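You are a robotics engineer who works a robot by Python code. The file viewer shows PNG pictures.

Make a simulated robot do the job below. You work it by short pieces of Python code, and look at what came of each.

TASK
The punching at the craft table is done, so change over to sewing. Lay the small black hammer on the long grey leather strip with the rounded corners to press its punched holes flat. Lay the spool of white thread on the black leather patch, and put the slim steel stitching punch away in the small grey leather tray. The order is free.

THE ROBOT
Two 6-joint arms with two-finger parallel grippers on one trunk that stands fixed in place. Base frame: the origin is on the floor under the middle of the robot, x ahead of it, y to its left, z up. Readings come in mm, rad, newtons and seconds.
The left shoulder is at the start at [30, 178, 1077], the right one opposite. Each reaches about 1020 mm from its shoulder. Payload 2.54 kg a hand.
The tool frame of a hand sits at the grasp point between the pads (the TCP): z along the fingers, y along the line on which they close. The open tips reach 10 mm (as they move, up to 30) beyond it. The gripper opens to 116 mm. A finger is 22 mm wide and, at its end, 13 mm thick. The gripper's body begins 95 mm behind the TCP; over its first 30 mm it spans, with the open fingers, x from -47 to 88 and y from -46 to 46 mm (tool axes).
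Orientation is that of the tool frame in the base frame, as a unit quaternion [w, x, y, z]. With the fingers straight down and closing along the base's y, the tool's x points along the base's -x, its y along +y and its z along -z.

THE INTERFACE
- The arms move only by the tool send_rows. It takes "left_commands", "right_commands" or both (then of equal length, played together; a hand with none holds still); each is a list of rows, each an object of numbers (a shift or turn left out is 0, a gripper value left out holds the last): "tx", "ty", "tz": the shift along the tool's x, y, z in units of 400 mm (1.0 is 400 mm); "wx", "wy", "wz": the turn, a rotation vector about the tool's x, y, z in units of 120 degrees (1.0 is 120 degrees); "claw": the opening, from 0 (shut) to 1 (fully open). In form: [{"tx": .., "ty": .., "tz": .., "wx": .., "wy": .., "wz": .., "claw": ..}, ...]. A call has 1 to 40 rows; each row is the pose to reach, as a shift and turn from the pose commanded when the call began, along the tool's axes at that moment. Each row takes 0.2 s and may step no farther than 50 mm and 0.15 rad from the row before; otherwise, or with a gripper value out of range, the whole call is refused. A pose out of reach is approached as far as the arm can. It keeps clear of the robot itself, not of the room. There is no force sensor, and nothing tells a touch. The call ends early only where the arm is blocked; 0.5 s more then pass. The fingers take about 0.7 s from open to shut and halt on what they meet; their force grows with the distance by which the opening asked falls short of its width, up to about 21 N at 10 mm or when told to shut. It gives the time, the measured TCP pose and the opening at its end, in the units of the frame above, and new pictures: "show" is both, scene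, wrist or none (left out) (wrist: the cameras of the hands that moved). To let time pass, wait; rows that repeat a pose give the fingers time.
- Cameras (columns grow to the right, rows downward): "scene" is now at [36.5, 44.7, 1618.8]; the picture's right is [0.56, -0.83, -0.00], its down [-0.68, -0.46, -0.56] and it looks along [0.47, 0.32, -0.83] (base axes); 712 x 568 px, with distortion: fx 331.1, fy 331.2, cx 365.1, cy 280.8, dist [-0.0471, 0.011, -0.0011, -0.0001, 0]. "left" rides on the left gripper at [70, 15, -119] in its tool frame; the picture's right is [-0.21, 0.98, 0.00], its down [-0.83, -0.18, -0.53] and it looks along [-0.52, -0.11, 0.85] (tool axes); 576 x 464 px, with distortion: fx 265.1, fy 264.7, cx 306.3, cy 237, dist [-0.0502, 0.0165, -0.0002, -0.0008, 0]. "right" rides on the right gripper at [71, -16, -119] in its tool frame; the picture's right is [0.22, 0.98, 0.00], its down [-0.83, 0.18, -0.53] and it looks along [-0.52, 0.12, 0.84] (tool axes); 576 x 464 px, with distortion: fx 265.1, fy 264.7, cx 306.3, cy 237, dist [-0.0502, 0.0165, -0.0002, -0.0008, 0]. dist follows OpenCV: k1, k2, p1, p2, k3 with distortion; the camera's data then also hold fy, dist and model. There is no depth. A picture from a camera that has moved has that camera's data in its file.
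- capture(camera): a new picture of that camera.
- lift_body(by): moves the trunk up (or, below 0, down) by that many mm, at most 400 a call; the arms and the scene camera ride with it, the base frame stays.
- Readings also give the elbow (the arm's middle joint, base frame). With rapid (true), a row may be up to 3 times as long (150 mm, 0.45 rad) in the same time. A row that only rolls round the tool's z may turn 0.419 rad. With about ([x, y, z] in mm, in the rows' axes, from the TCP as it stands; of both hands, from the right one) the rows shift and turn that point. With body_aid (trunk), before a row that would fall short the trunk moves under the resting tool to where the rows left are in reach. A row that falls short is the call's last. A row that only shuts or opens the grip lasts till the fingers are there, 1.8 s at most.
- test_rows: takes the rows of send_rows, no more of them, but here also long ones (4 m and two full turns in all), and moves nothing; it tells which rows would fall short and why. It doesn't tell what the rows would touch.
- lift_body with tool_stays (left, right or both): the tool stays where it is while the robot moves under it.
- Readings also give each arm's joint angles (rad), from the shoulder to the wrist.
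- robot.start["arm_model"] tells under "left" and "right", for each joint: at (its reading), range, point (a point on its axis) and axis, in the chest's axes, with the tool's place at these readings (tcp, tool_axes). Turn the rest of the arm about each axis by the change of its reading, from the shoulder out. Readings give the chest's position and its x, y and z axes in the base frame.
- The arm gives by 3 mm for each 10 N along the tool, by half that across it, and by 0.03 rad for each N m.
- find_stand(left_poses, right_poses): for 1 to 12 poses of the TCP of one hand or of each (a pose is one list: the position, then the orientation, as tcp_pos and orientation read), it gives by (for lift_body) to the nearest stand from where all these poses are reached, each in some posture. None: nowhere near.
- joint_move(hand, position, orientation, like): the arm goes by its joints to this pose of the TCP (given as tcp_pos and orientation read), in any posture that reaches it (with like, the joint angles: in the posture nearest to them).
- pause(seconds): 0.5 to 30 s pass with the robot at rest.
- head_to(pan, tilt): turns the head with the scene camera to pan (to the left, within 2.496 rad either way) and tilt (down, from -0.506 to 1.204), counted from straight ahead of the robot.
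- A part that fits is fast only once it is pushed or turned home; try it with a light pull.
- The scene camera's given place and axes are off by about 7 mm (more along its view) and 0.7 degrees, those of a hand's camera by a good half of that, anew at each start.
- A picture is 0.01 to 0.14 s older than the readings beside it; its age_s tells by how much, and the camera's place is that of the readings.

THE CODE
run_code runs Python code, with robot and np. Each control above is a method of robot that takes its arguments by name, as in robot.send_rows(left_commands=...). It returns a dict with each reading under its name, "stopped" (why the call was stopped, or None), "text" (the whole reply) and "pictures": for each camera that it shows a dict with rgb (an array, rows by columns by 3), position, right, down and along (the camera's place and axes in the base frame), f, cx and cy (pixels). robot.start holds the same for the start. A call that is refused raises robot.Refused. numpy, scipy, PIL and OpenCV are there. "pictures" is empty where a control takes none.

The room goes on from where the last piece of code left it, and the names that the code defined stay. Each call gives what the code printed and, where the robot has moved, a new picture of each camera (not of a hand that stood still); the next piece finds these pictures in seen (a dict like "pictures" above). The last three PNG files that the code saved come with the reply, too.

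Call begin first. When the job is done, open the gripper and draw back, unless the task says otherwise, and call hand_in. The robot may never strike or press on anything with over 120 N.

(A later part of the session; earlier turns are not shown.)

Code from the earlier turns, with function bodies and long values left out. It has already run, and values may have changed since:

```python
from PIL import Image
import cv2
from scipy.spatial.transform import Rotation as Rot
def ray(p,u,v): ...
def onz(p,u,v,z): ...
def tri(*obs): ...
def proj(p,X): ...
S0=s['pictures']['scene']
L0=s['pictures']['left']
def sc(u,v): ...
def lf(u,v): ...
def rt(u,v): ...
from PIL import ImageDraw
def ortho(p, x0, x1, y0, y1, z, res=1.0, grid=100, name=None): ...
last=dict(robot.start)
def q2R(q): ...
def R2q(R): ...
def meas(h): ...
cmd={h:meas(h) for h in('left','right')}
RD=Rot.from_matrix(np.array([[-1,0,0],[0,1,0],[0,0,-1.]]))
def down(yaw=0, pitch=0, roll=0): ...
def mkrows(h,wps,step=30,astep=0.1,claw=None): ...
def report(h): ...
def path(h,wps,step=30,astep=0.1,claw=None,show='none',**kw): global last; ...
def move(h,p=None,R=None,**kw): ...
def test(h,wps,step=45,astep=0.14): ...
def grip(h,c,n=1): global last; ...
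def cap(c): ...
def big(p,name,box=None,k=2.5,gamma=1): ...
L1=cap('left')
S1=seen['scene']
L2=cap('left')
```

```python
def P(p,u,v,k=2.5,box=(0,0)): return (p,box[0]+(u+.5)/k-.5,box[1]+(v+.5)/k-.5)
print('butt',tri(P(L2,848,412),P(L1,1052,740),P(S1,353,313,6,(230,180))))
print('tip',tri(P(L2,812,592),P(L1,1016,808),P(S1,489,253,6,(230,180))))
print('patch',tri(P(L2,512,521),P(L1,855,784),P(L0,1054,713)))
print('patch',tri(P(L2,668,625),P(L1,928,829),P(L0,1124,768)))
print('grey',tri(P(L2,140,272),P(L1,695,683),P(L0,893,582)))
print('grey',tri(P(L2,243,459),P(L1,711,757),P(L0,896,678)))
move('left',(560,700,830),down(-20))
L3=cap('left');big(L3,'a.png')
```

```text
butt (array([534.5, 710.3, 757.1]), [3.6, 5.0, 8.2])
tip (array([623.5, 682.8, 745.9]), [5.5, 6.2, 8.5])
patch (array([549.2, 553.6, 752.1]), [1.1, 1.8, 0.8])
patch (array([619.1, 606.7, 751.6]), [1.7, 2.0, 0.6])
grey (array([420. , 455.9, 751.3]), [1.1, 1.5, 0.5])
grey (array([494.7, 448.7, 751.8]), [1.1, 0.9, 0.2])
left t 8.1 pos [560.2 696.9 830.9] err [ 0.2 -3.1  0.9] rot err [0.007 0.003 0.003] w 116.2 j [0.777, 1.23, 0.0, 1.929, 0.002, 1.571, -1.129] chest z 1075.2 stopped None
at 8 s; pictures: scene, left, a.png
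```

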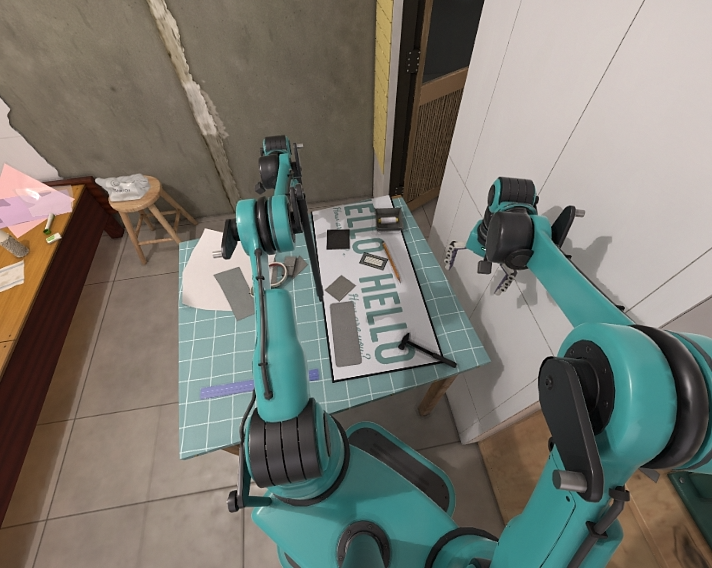

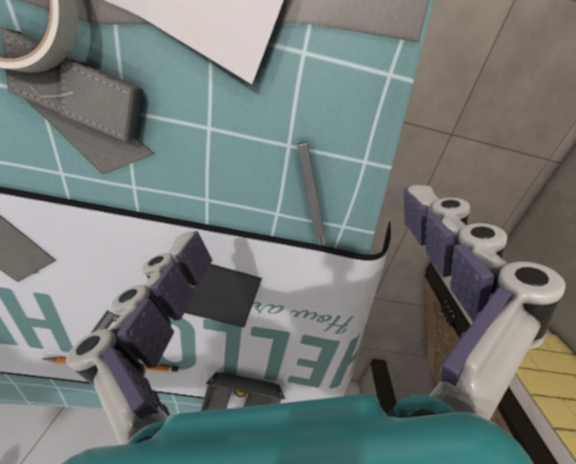

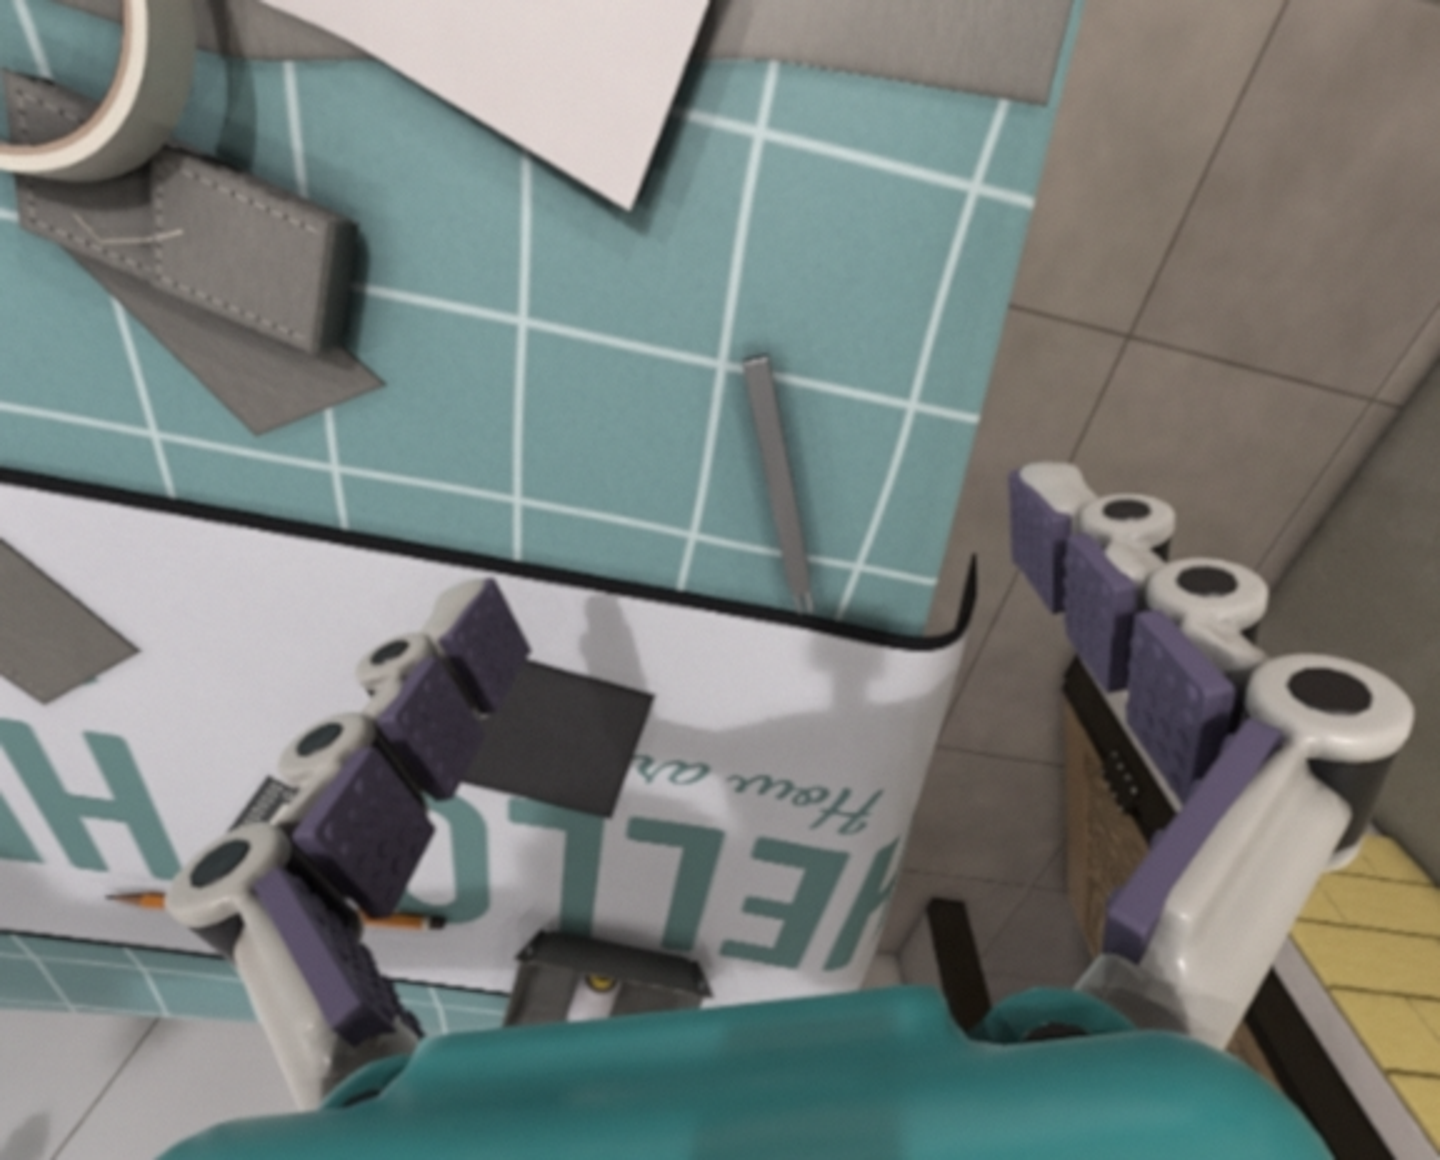

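```python
for uv in [(463,445),(432,227),(540,418),(438,200)]:
    print(uv,onz(S0,*uv,0).round())
print(onz(S0,488,362,750).round(),onz(S0,401,196,750).round(),onz(S1,179,459,750).round(),onz(S0,179,242,750).round())
print('butt',tri(P(L2,848,412),P(L1,1052,740),P(L3,756,357)))
print('tip',tri(P(L2,810,596),P(L3,806,612)))
for nm,p,y in [('tray',(785,451,765),-50),('tray',(785,451,765),40),('punch',(572,697,757),-20),('patch',(605,552,765),-50),('hammer',(420,130,760),90),('strip',(335,325,765),45)]:
    print(nm,robot.find_stand(left_poses=[list(p)+R2q(down(y))]))
big(S0,'a.png',(300,150,620,470),4)
```

```text
(463, 445) [ 459. -197.    0.]
(432, 227) [1560.  540.    0.]
(540, 418) [ 765. -451.    0.]
(438, 200) [1819.  626.    0.]
[493. -53. 750.] [932. 485. 750.] [-144.  455.  750.] [ 296. 1010.  750.]
butt (array([532.9, 709.8, 752.3]), [0.9, 1.6, 1.2])
tip (array([613.8, 677.8, 759.3]), [0.3, 0.3])
tray {'stopped': None, 'text': 'by: None', 'by': None, 'pictures': {}}
tray {'stopped': None, 'text': 'by: None', 'by': None, 'pictures': {}}
punch {'stopped': None, 'text': 'by: None', 'by': None, 'pictures': {}}
patch {'stopped': None, 'text': 'by: 0.0', 'by': 0.0, 'pictures': {}}
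hammer {'stopped': None, 'text': 'by: -100.0', 'by': -100.0, 'pictures': {}}
strip {'stopped': None, 'text': 'by: -100.0', 'by': -100.0, 'pictures': {}}
at 8 s; pictures: scene, a.png
```

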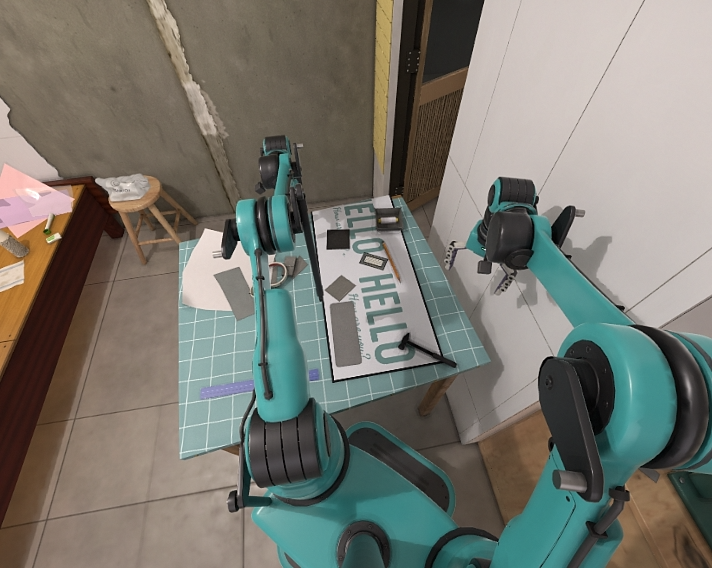

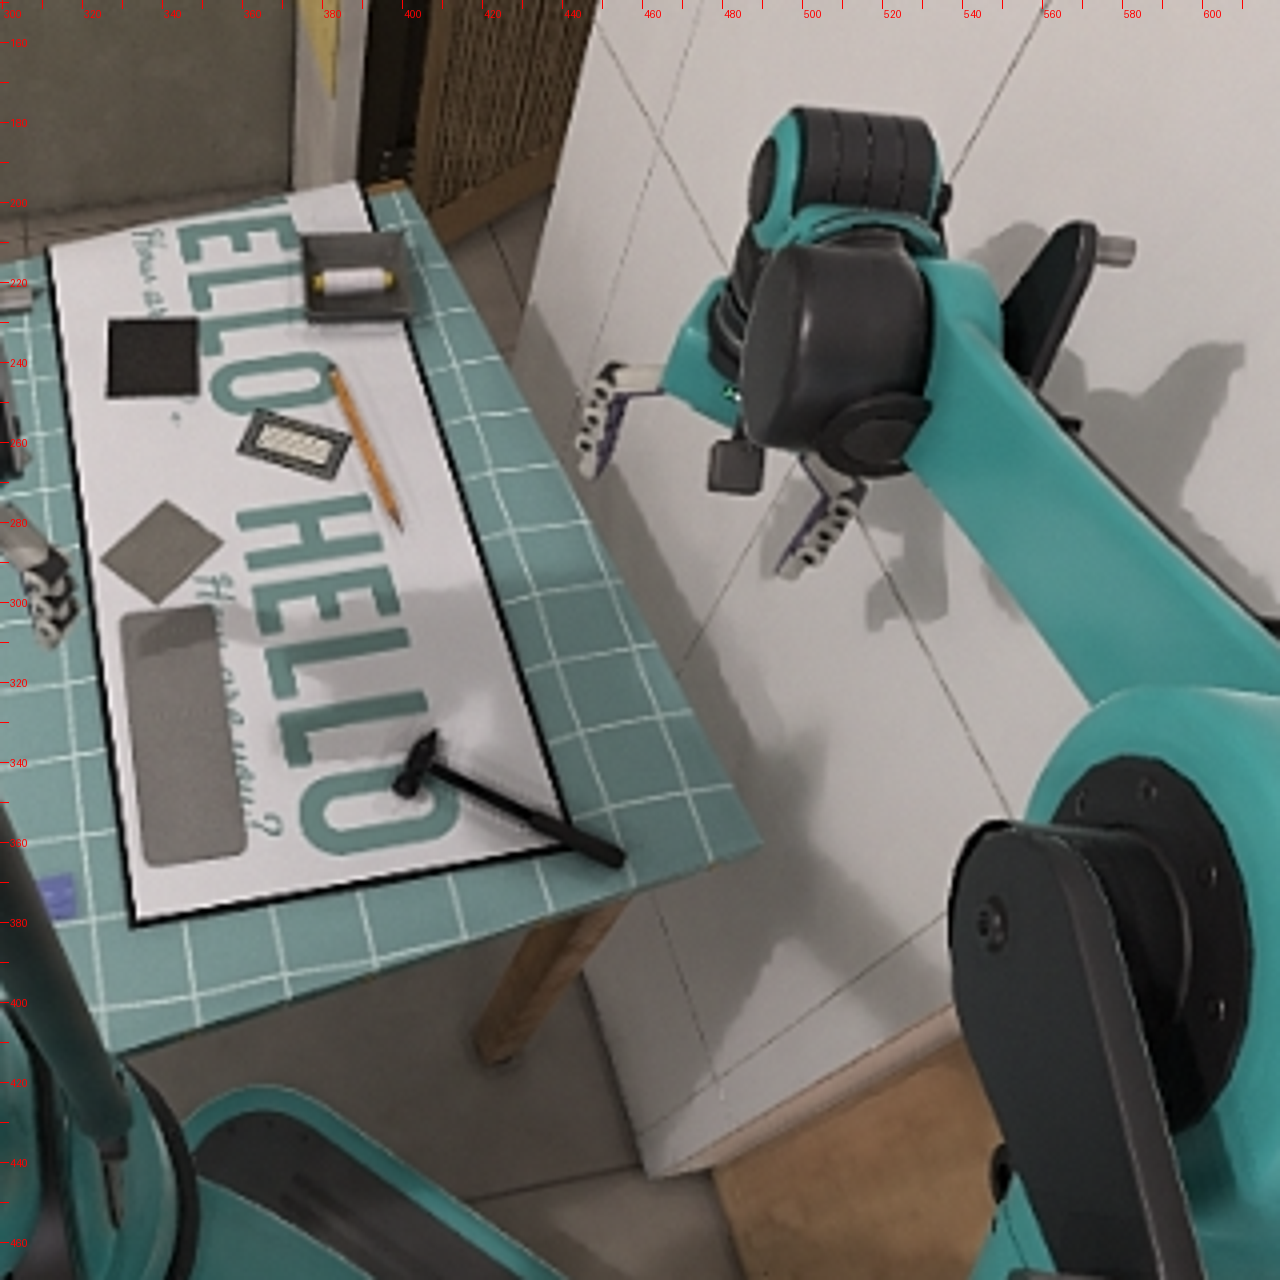

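```python
path('left',[((560,680,900),down(-10)),((690,430,880),down(15))])
L4=cap('left');big(L4,'a.png')
def lean(R,az,deg):
    # tip the fingers toward azimuth az by deg
    ax=np.array([np.sin(np.radians(az)),-np.cos(np.radians(az)),0])
    return Rot.from_rotvec(ax*np.radians(deg))*R
print(lean(down(0),0,10).apply([0,0,1]))
test('left',[((770,470,870),lean(down(-50),20,12))])
move('left',(770,470,870),lean(down(-50),20,12))
L5=cap('left');big(L5,'b.png')
```

```text
left t 11.3 pos [688.9 430.7 884.2] err [-1.1  0.7  4.2] rot err [0.002 0.    0.001] w 116.2 j [0.367, 1.019, 0.0, 1.977, 0.002, 1.567, -0.108] chest z 1075.3 stopped None
[ 0.17364818  0.         -0.98480775]
every row is in reach
left t 14.4 pos [769.9 469.6 872.3] err [-0.1 -0.4  2.3] rot err [ 0.002  0.004 -0.001] w 116.2 j [0.377, 1.178, 0.0, 1.868, 0.003, 1.36, -1.248] chest z 1075.3 stopped None
at 14 s; pictures: scene, left, a.png, b.png
```

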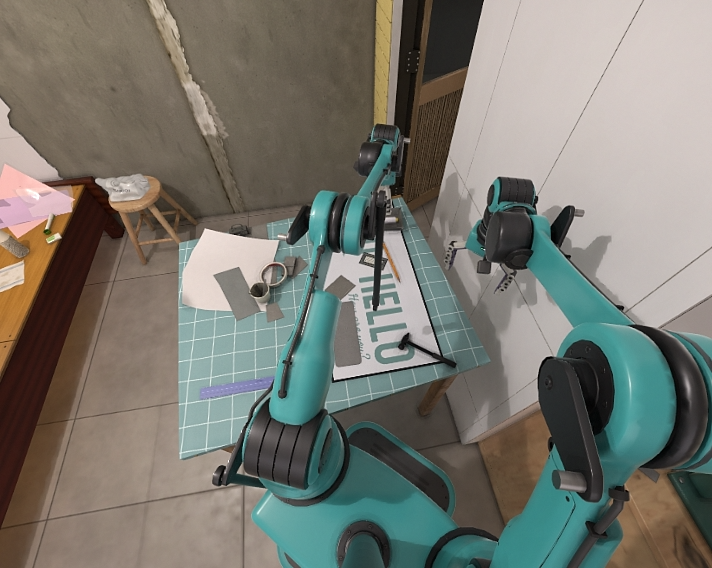

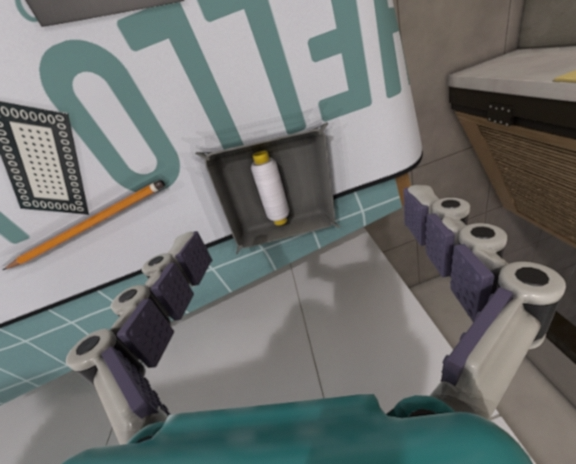

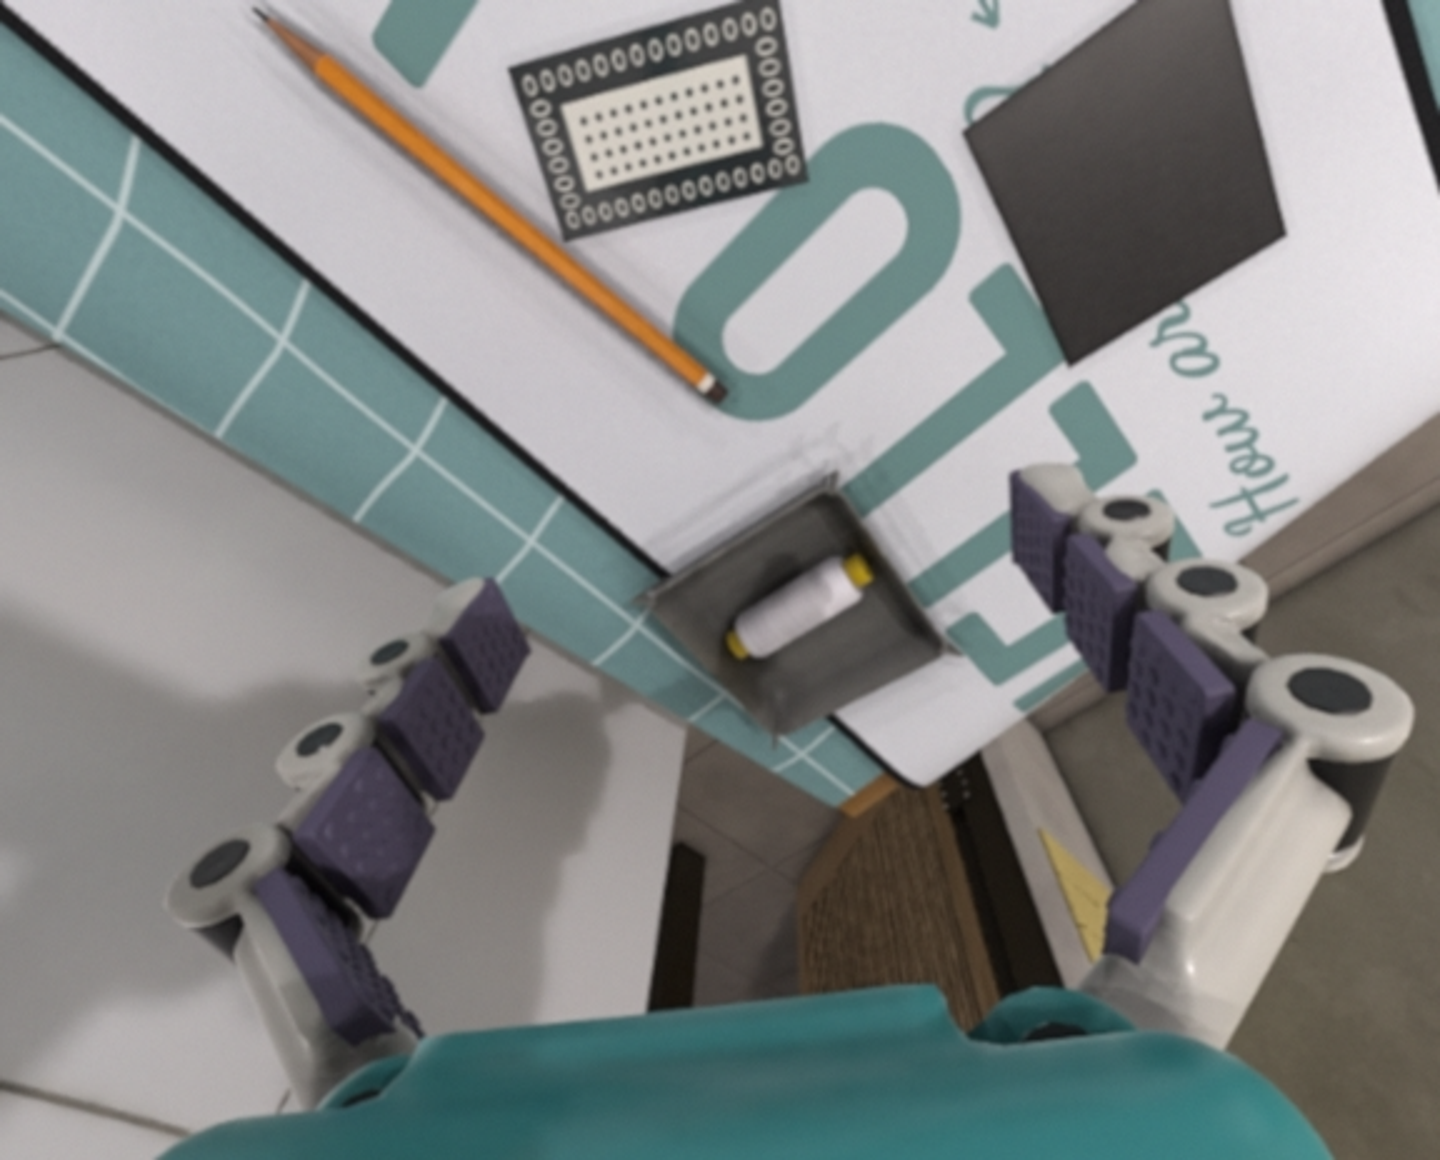

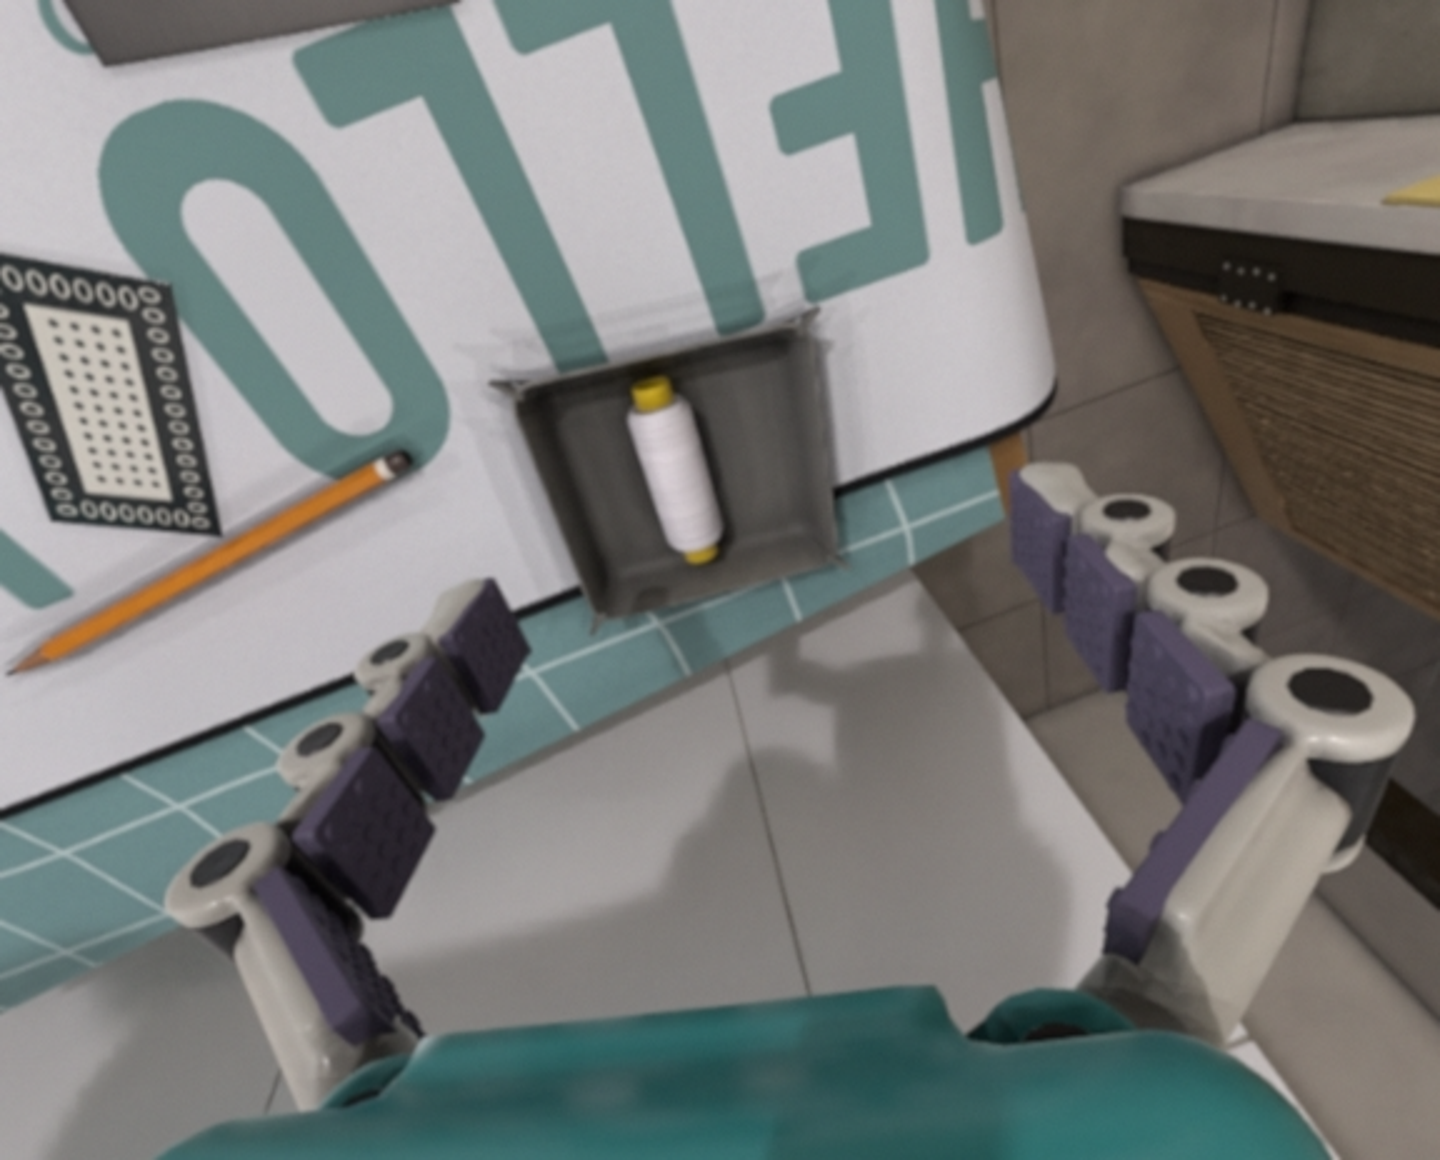

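```python
for nm,a,b in [('cornerA',(832,488),(515,392)),('cornerB',(942,650),(808,320)),('cornerC',(775,733),(836,560)),('cornerD',(650,600),(598,616)),
  ('spool near',(868,568),(652,385)),('spool far',(731,647),(702,557)),('card',(808,181),(172,284)),('card',(565,241),(221,535)),('pencil',(254,9),(8,674)),('patch',(1071,366),(459,1)),('patch',(963,131),(104,66)),('L',(969,293),(339,128))]:
    print(nm,tri(P(L4,*a),P(L5,*b)))
G={}
for c in (0.45,0.25,0.0):
    grip('left',c);robot.pause(seconds=0.5);G[c]=(cap('left'),last['left_width'])
ims=[cv2.resize(G[c][0]['rgb'][140:420,160:460],None,fx=2,fy=2,interpolation=cv2.INTER_CUBIC) for c in G]
Image.fromarray(np.hstack(ims)).save('a.png')
```

```text
cornerA (array([709.9, 457. , 780. ]), [1.1, 1.1])
cornerB (array([783.3, 512.5, 776.1]), [1.9, 1.9])
cornerC (array([835.5, 442. , 777.2]), [0.2, 0.2])
cornerD (array([760.5, 388.9, 780.8]), [1.3, 1.3])
spool near (array([746.3, 474.8, 774.9]), [0.3, 0.3])
spool far (array([789.2, 421.3, 771.9]), [1.3, 1.3])
card (array([614.6, 442.1, 756.1]), [0.5, 0.5])
card (array([634.7, 362.9, 756.8]), [1.2, 1.2])
pencil (array([577.4, 280.3, 758.3]), [1.2, 1.2])
patch (array([667.6, 541.1, 759.6]), [0.0, 0.0])
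patch (array([599. , 488.8, 757.8]), [0.2, 0.2])
L (array([646.1, 500.5, 754.1]), [0.2, 0.2])
left t 15.7 pos [768.9 471.  872.1] err [-1.1  1.   2.1] rot err [ 0.003  0.003 -0.003] w 51.7 j [0.379, 1.18, 0.0, 1.866, 0.005, 1.361, -1.25] chest z 1075.3 stopped None
left t 17.0 pos [768.7 469.6 871.8] err [-1.3 -0.4  1.8] rot err [-0.002  0.001 -0.001] w 29.0 j [0.377, 1.173, 0.0, 1.874, 0.003, 1.354, -1.248] chest z 1075.3 stopped None
left t 18.0 pos [769.1 470.6 871.2] err [-0.9  0.6  1.2] rot err [-0.     0.    -0.001] w 0.0 j [0.379, 1.175, 0.0, 1.873, 0.005, 1.356, -1.25] chest z 1075.3 stopped None
at 19 s; pictures: scene, left, a.png
```

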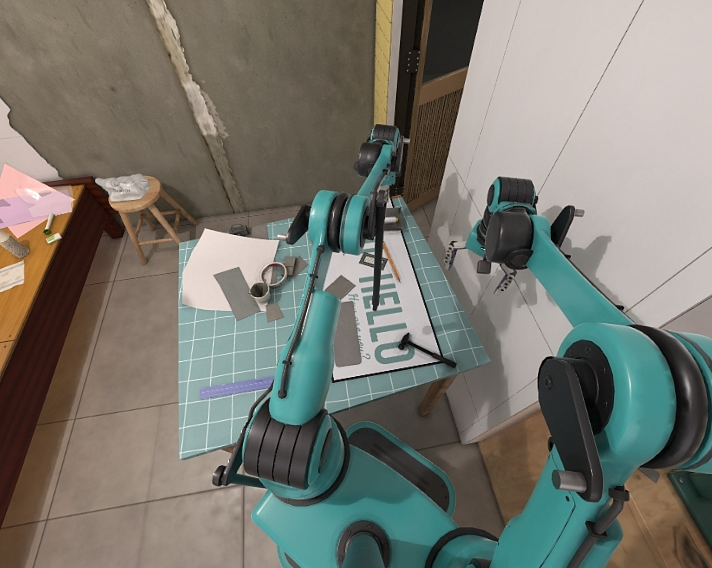

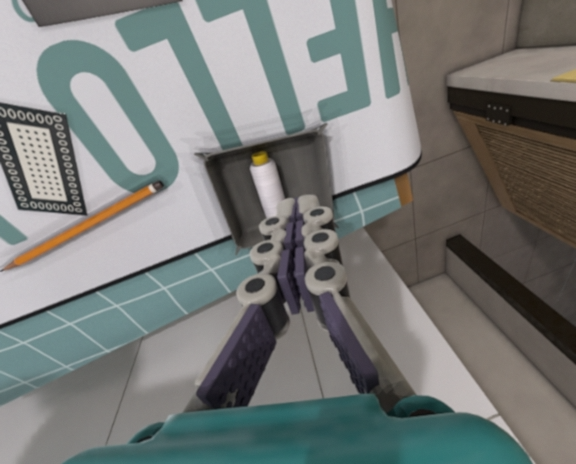

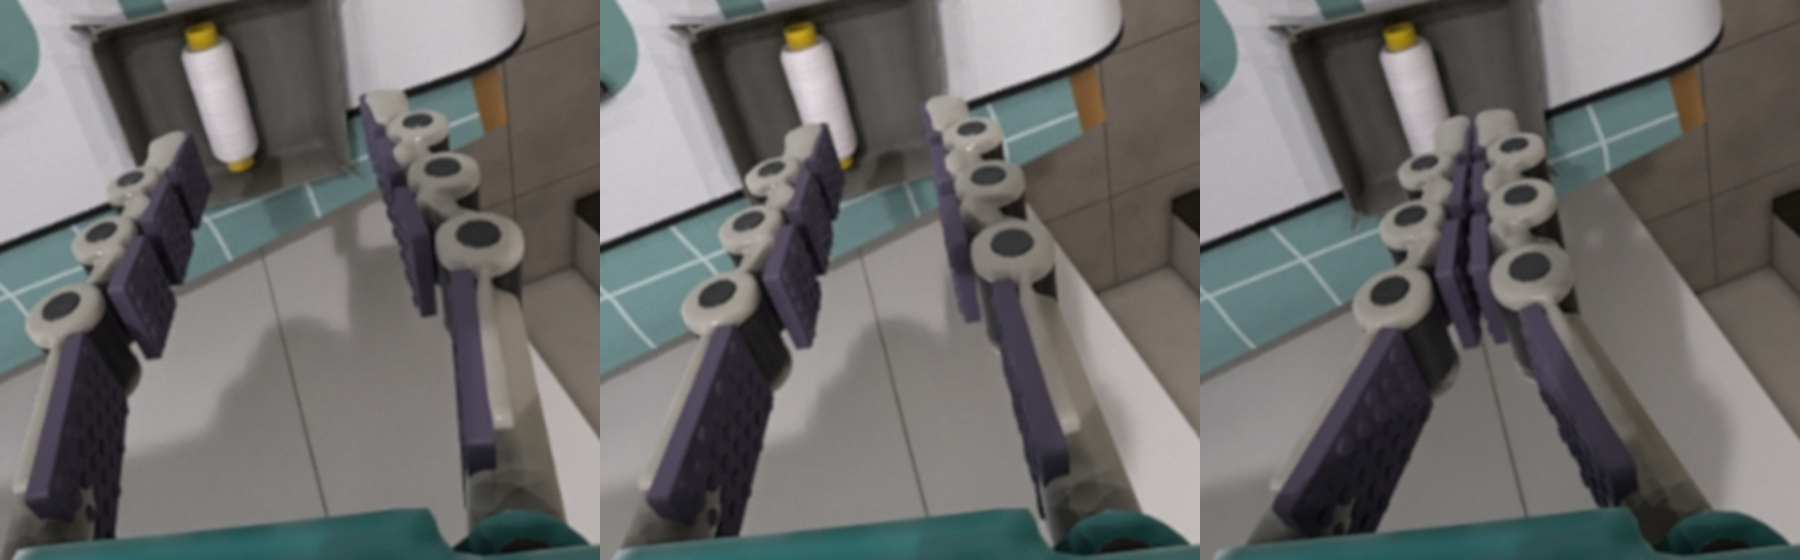

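```python
p,R=meas('left');c=G[0.0][0]
camT=dict(c);camT['position']=R.inv().apply(c['position']-p)
for k in('right','down','along'):camT[k]=R.inv().apply(c[k])
print({k:np.round(camT[k],3) for k in('position','right','down','along')})
def onx(p,u,v,x):
    o,d=ray(p,u,v);return (o+d*(x-o[0])/d[0]).round(1)
for nm,a,b in [('open',P(camT,494,579),P(camT,1010,472)),('52',P(camT,192,133,2,(160,140)),P(camT,361,95,2,(160,140))),('29',P(camT,827-600,125,2,(160,140)),P(camT,924-600,103,2,(160,140))),('0',P(camT,1472-1200,117,2,(160,140)),P(camT,1474-1200,116,2,(160,140)))]:
    for x in(11,9):
        print(nm,x,onx(*a,x),onx(*b,x))
big(G[0.25][0],'a.png',(220,160,400,340),7)
big(L5,'b.png',(170,160,450,340),5)
```

```text
{'position': array([  71.942,   14.501, -120.326]), 'right': array([-0.213,  0.977, -0.001]), 'down': array([-0.826, -0.181, -0.534]), 'along': array([-0.522, -0.113,  0.846])}
open 11 [ 11.  -60.9   5.5] [11.  52.9  8.1]
open 9 [  9.  -63.4   9.7] [ 9.  54.2 12.3]
52 11 [ 11.  -29.7  23.5] [11.  21.7 26.3]
52 9 [  9.  -31.1  28.3] [ 9.  21.9 31.1]
29 11 [ 11.  -18.8  24.2] [11.  10.6 25.9]
29 9 [  9.  -19.9  28.9] [ 9.  10.5 30.7]
0 11 [11.  -5.  23.3] [11.  -4.4 23.7]
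0 9 [ 9.  -5.7 28. ] [ 9.  -5.1 28.5]
at 19 s; pictures: a.png, b.png
```

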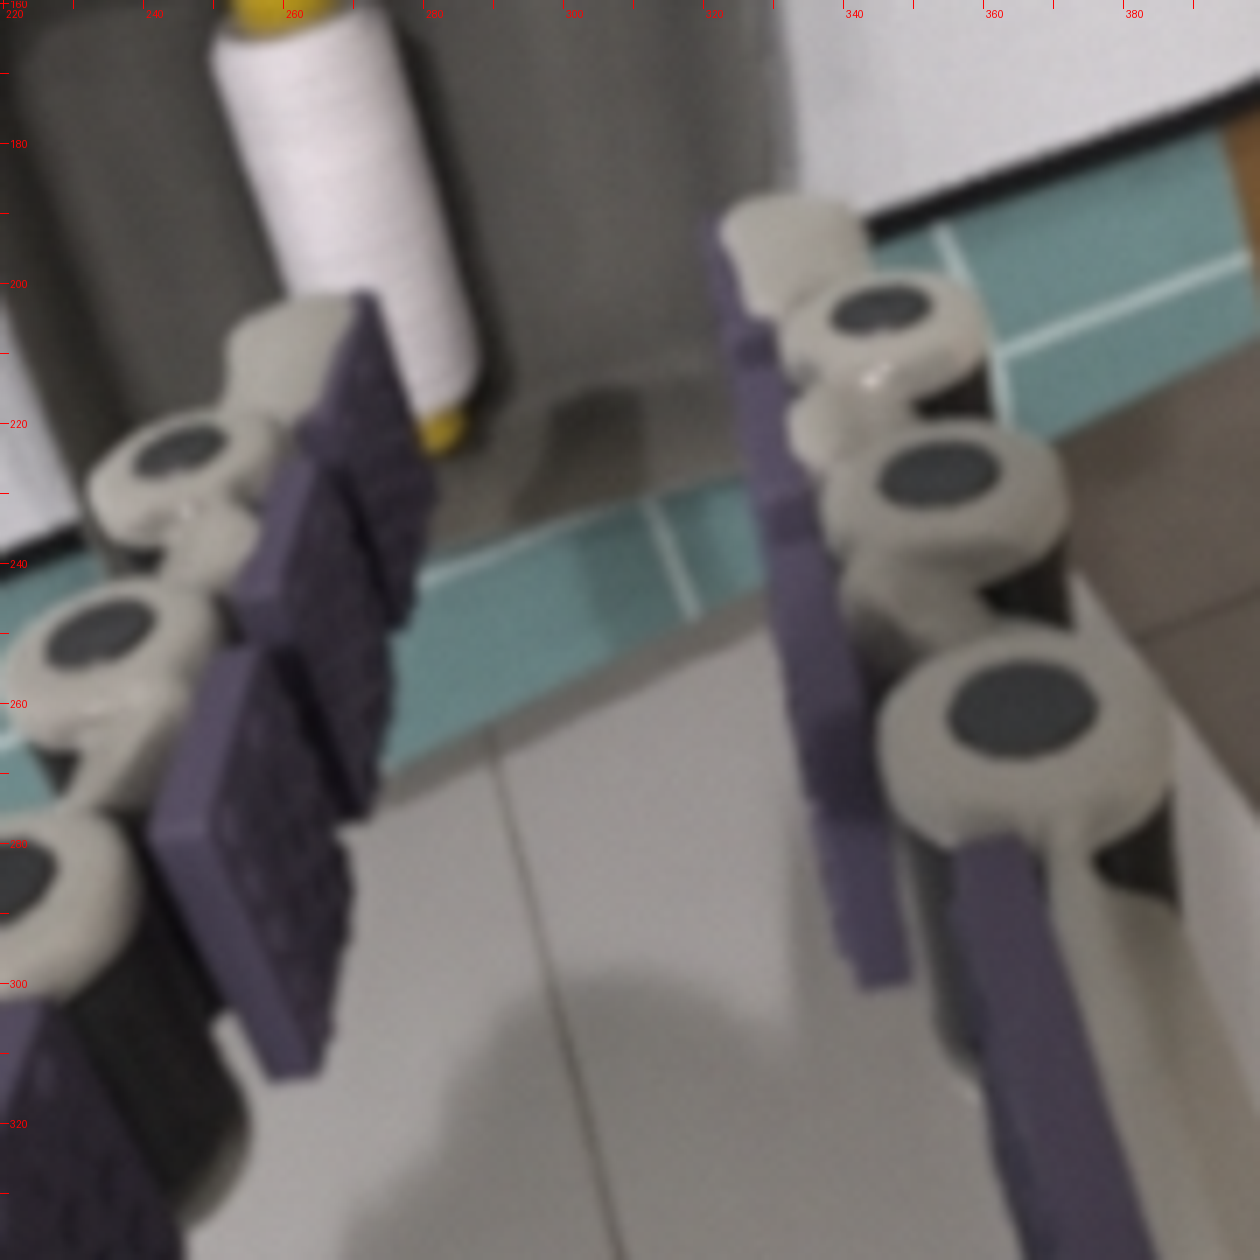

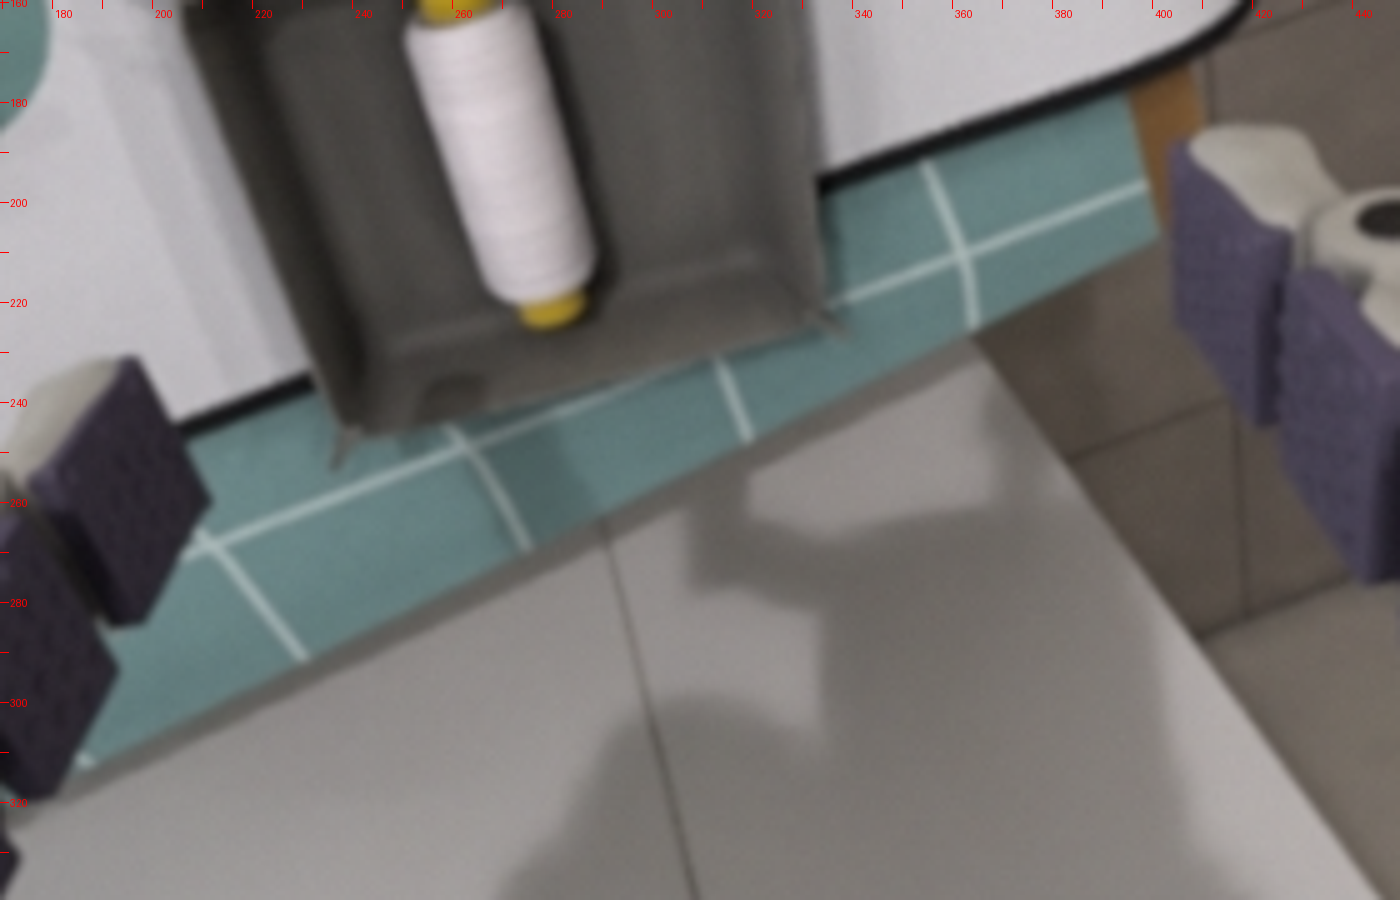

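```python
grip('left',1.0)
views=[L0,L1,L2,L3,L4,L5]
poses=[((680,520,900),down(-50)),((600,520,880),down(-100)),((560,430,880),down(-30)),((540,440,900),down(40)),((520,480,930),down(100))]
for p,R in poses:
    move('left',p,R);robot.pause(seconds=0.5);views.append(cap('left'))
ims=[v['rgb'] for v in views[6:]]
Image.fromarray(np.vstack([np.hstack(ims[:3]),np.hstack(ims[3:]+[ims[0]*0])])).save('a.png')
```

```text
left t 19.7 pos [769.4 470.4 871.4] err [-0.6  0.4  1.4] rot err [ 0.004  0.    -0.003] w 115.9 j [0.379, 1.18, 0.0, 1.868, 0.007, 1.36, -1.25] chest z 1075.3 stopped None
left t 21.2 pos [679.1 519.8 902.5] err [-0.9 -0.2  2.5] rot err [-0.002  0.001  0.001] w 115.9 j [0.485, 1.093, 0.0, 1.845, -0.002, 1.566, -1.358] chest z 1075.2 stopped None
left t 24.1 pos [598.2 518.2 881.3] err [-1.8 -1.8  1.3] rot err [ 0.     0.003 -0.   ] w 115.9 j [0.541, 0.901, 0.0, 2.107, -0.002, 1.566, -2.285] chest z 1075.3 stopped None
left t 27.8 pos [559.2 430.4 881.8] err [-0.8  0.4  1.8] rot err [-0.001  0.002  0.   ] w 115.9 j [0.443, 0.719, 0.0, 2.279, -0.003, 1.566, -0.965] chest z 1075.3 stopped None
left t 31.5 pos [538.7 438.8 902.2] err [-1.3 -1.2  2.2] rot err [ 0.001 -0.002  0.   ] w 115.9 j [0.475, 0.654, 0.0, 2.258, 0.0, 1.566, 0.223] chest z 1075.3 stopped None
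left t 34.7 pos [519.  479.7 931.6] err [-1.  -0.3  1.6] rot err [ 0.001  0.002 -0.002] w 115.9 j [0.553, 0.609, 0.0, 2.182, 0.002, 1.567, 1.192] chest z 1075.3 stopped None
at 35 s; pictures: scene, left, a.png
```

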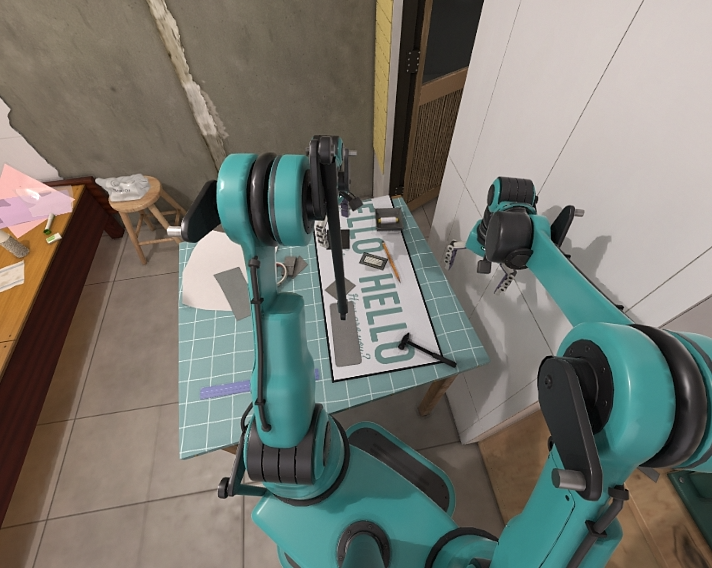

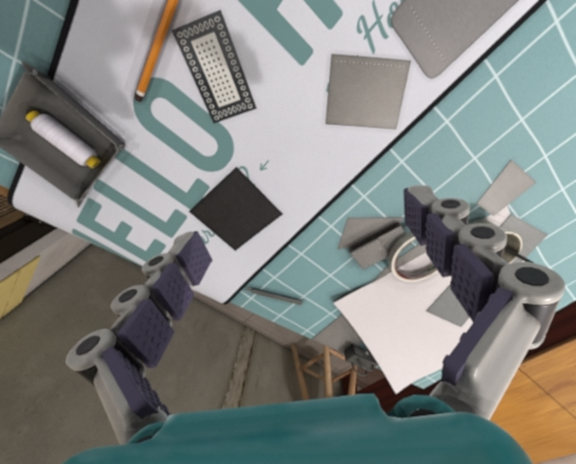

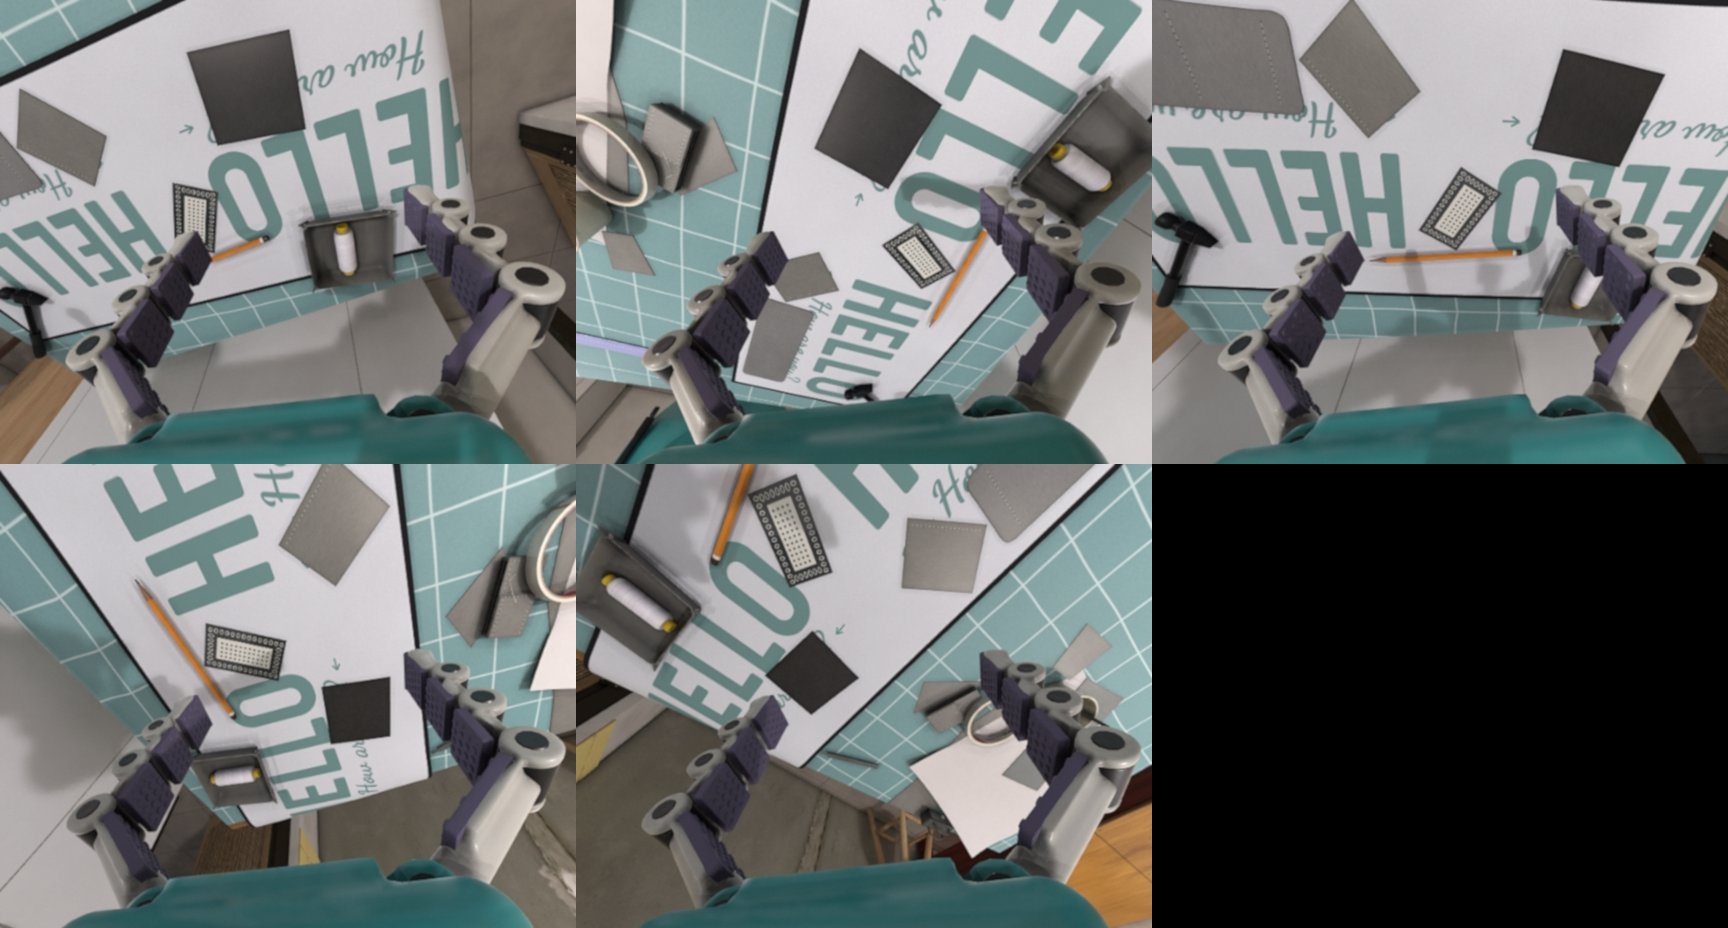

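```python
from scipy.optimize import least_squares
maskL=np.full((464,576),255,np.uint8)
cv2.fillPoly(maskL,[np.array([(55,464),(55,335),(135,245),(195,218),(222,255),(180,400),(430,385),(440,330),(395,235),(395,175),(470,185),(576,260),(576,464)])],0)
X0,X1,Y0,Y1=150,950,50,850
def om(p,mask,z=754):
    g=np.array(ortho(p,X0,X1,Y0,Y1,z,1.0,grid=0).convert('L'))
    q=dict(p);q['rgb']=np.dstack([mask]*3)
    m=np.array(ortho(q,X0,X1,Y0,Y1,z,1.0,grid=0))[:,:,0]>250
    xs=np.arange(X1,X0,-1.);ys=np.arange(Y1,Y0,-1.);X,Y=np.meshgrid(xs,ys,indexing='ij')
    d=np.hypot(X-p['position'][0],Y-p['position'][1]);m&=d<1.25*(p['position'][2]-z)
    return g,m
matpoly=np.array([(225,262),(640,690),(730,610),(770,530),(705,470),(690,430),(570,300),(470,200),(360,170),(320,190)],float)
matm=np.zeros((800,800),np.uint8);cv2.fillPoly(matm,[np.stack([Y1-matpoly[:,1],X1-matpoly[:,0]],1).astype(np.int32)],255)
def tracks_of(views,masks):
    OM=[om(v,m) for v,m in zip(views,masks)];T=[];used=[];w=16;sr=16
    for i,(g,m) in enumerate(OM):
        mm=cv2.erode(m.astype(np.uint8),np.ones((2*w+3,2*w+3),np.uint8))*255&matm
        pts=cv2.goodFeaturesToTrack(g,60,0.08,18,mask=mm,blockSize=7)
        if pts is None: continue
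        for c,r in pts.reshape(-1,2).astype(int):
            if any(abs(c-a)+abs(r-b)<20 for a,b in used):continue
            t=g[r-w:r+w+1,c-w:c+w+1];obs=[(i,*proj(views[i],[X1-r,Y1-c,754])[0])]
            for j,(g2,m2) in enumerate(OM):
                if j==i or min(r,c)<w+sr or max(r,c)>799-w-sr:continue
                res=cv2.matchTemplate(g2[r-w-sr:r+w+sr+1,c-w-sr:c+w+sr+1],t,cv2.TM_CCOEFF_NORMED)
                _,mx,_,(a,b)=cv2.minMaxLoc(res)
                if mx<0.88 or not(0<a<2*sr and 0<b<2*sr):continue
                r2,c2=r+b-sr,c+a-sr
                if not m2[r2-w:r2+w+1,c2-w:c2+w+1].all():continue
                da=.5*(res[b,a-1]-res[b,a+1])/(res[b,a-1]-2*mx+res[b,a+1]);db=.5*(res[b-1,a]-res[b+1,a])/(res[b-1,a]-2*mx+res[b+1,a])
                obs.append((j,*proj(views[j],[X1-(r2+db),Y1-(c2+da),754])[0]))
            if len(obs)>=3:T.append(obs);used.append((c,r))
    return T
T=tracks_of(views,[maskL]*len(views))
print(len(T),np.bincount([o[0] for t in T for o in t]))
def corr(p,x):
    M=np.stack([p['right'],p['down'],p['along']],1)
    q=dict(p);q['position']=np.array(p['position'])+M@x[:3]
    M2=M@Rot.from_rotvec(x[3:6]).as_matrix()
    q['right'],q['down'],q['along']=M2.T;return q
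def camray(p,u,v):
    q=dict(p,right=np.array([1.,0,0]),down=np.array([0,1.,0]),along=np.array([0,0,1.]));return ray(q,u,v)[1]
TI=np.array([k for k,t in enumerate(T) for o in t]);VI=np.array([o[0] for t in T for o in t]);D=np.array([camray(views[o[0]],o[1],o[2]) for t in T for o in t])
def resid(x):
    pv=x[7:].reshape(-1,6)
    cs=[corr(corr(v,x[:6]),pv[i]) for i,v in enumerate(views)]
    O=np.array([c['position'] for c in cs])[VI];M=np.array([np.stack([c['right'],c['down'],c['along']],1) for c in cs])[VI]
    d=np.einsum('nij,nj->ni',M,D);Pp=O+d*((x[6]-O[:,2])/d[:,2])[:,None]
    mean=np.stack([np.bincount(TI,Pp[:,k])/np.bincount(TI) for k in(0,1)],1)
    r=(Pp[:,:2]-mean[TI]).ravel()/0.5
    r=np.sign(r)*np.sqrt(2*(np.sqrt(1+r*r)-1))
    return np.concatenate([r,x[:3]/3,x[3:6]/0.006,(pv[:,:3]/0.8).ravel(),(pv[:,3:]/0.002).ravel()])
x0=np.zeros(7+6*len(views));x0[6]=754
sol=least_squares(resid,x0,x_scale='jac');xL=sol.x[:6]
print(sol.x[:7].round(4),np.sqrt(np.diag(np.linalg.inv(sol.jac.T@sol.jac)))[:7].round(4),sol.cost,len(VI))
print(sol.x[7:].reshape(-1,6).round(3))
camN=dict(camT,position=np.array([70,15,-119.]))
cT=corr(camN,xL)
for nm,a,b in [('open',P(cT,494,579),P(cT,1010,472)),('52',P(cT,192,133,2,(160,140)),P(cT,361,95,2,(160,140))),('29',P(cT,827-600,125,2,(160,140)),P(cT,924-600,103,2,(160,140))),('0',P(cT,1472-1200,117,2,(160,140)),P(cT,1474-1200,116,2,(160,140)))]:
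    for x in(11,9):
        print(nm,x,onx(*a,x),onx(*b,x))
```

```text
51 [28 15 12  4 19 11 31 41 40 40 32]
[ 4.021300e+00 -2.736300e+00 -2.588600e+00 -5.000000e-04 -3.600000e-03
  1.900000e-03  7.513052e+02] [5.1420e-01 1.4929e+00 2.2504e+00 1.2000e-03 1.3000e-03 1.7000e-03
 2.7665e+00] 258.60415875287555 273
[[-5.000e-03  4.470e-01  5.210e-01  0.000e+00  0.000e+00 -1.000e-03]
 [ 2.700e-02  4.670e-01  1.840e-01 -0.000e+00 -0.000e+00 -1.000e-03]
 [ 1.006e+00  4.030e-01 -2.200e-02 -1.000e-03  2.000e-03  1.000e-03]
 [-1.480e-01 -8.000e-01 -4.800e-02  2.000e-03  0.000e+00 -1.000e-03]
 [-1.280e-01 -9.300e-02  3.730e-01 -0.000e+00 -1.000e-03 -0.000e+00]
 [-2.030e-01  1.080e-01 -2.050e-01  0.000e+00 -0.000e+00 -0.000e+00]
 [-9.490e-01 -1.400e-02  3.100e-02 -0.000e+00 -2.000e-03 -0.000e+00]
 [ 2.970e-01 -1.200e-01 -3.480e-01 -1.000e-03  1.000e-03  0.000e+00]
 [ 3.310e-01  0.000e+00  2.240e-01  0.000e+00 -1.000e-03  3.000e-03]
 [-2.500e-02 -2.030e-01 -1.086e+00  1.000e-03  0.000e+00  0.000e+00]
 [ 8.200e-02 -3.900e-01  1.900e-01 -1.000e-03  0.000e+00  0.000e+00]]
open 11 [ 11.  -57.5   8.2] [11.  58.1 10.2]
open 9 [  9.  -60.   12.3] [ 9.  59.3 14.4]
52 11 [ 11.  -25.7  26.3] [11.  26.5 28.8]
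52 9 [  9.  -27.1  31. ] [ 9.  26.7 33.6]
29 11 [ 11.  -14.7  26.9] [11.  15.3 28.4]
29 9 [  9.  -15.8  31.6] [ 9.  15.1 33.2]
0 11 [11.  -0.6 25.9] [11.  -0.  26.4]
0 9 [ 9.  -1.3 30.6] [ 9.  -0.6 31.1]
at 35 s; pictures: none, as the robot has not moved
```

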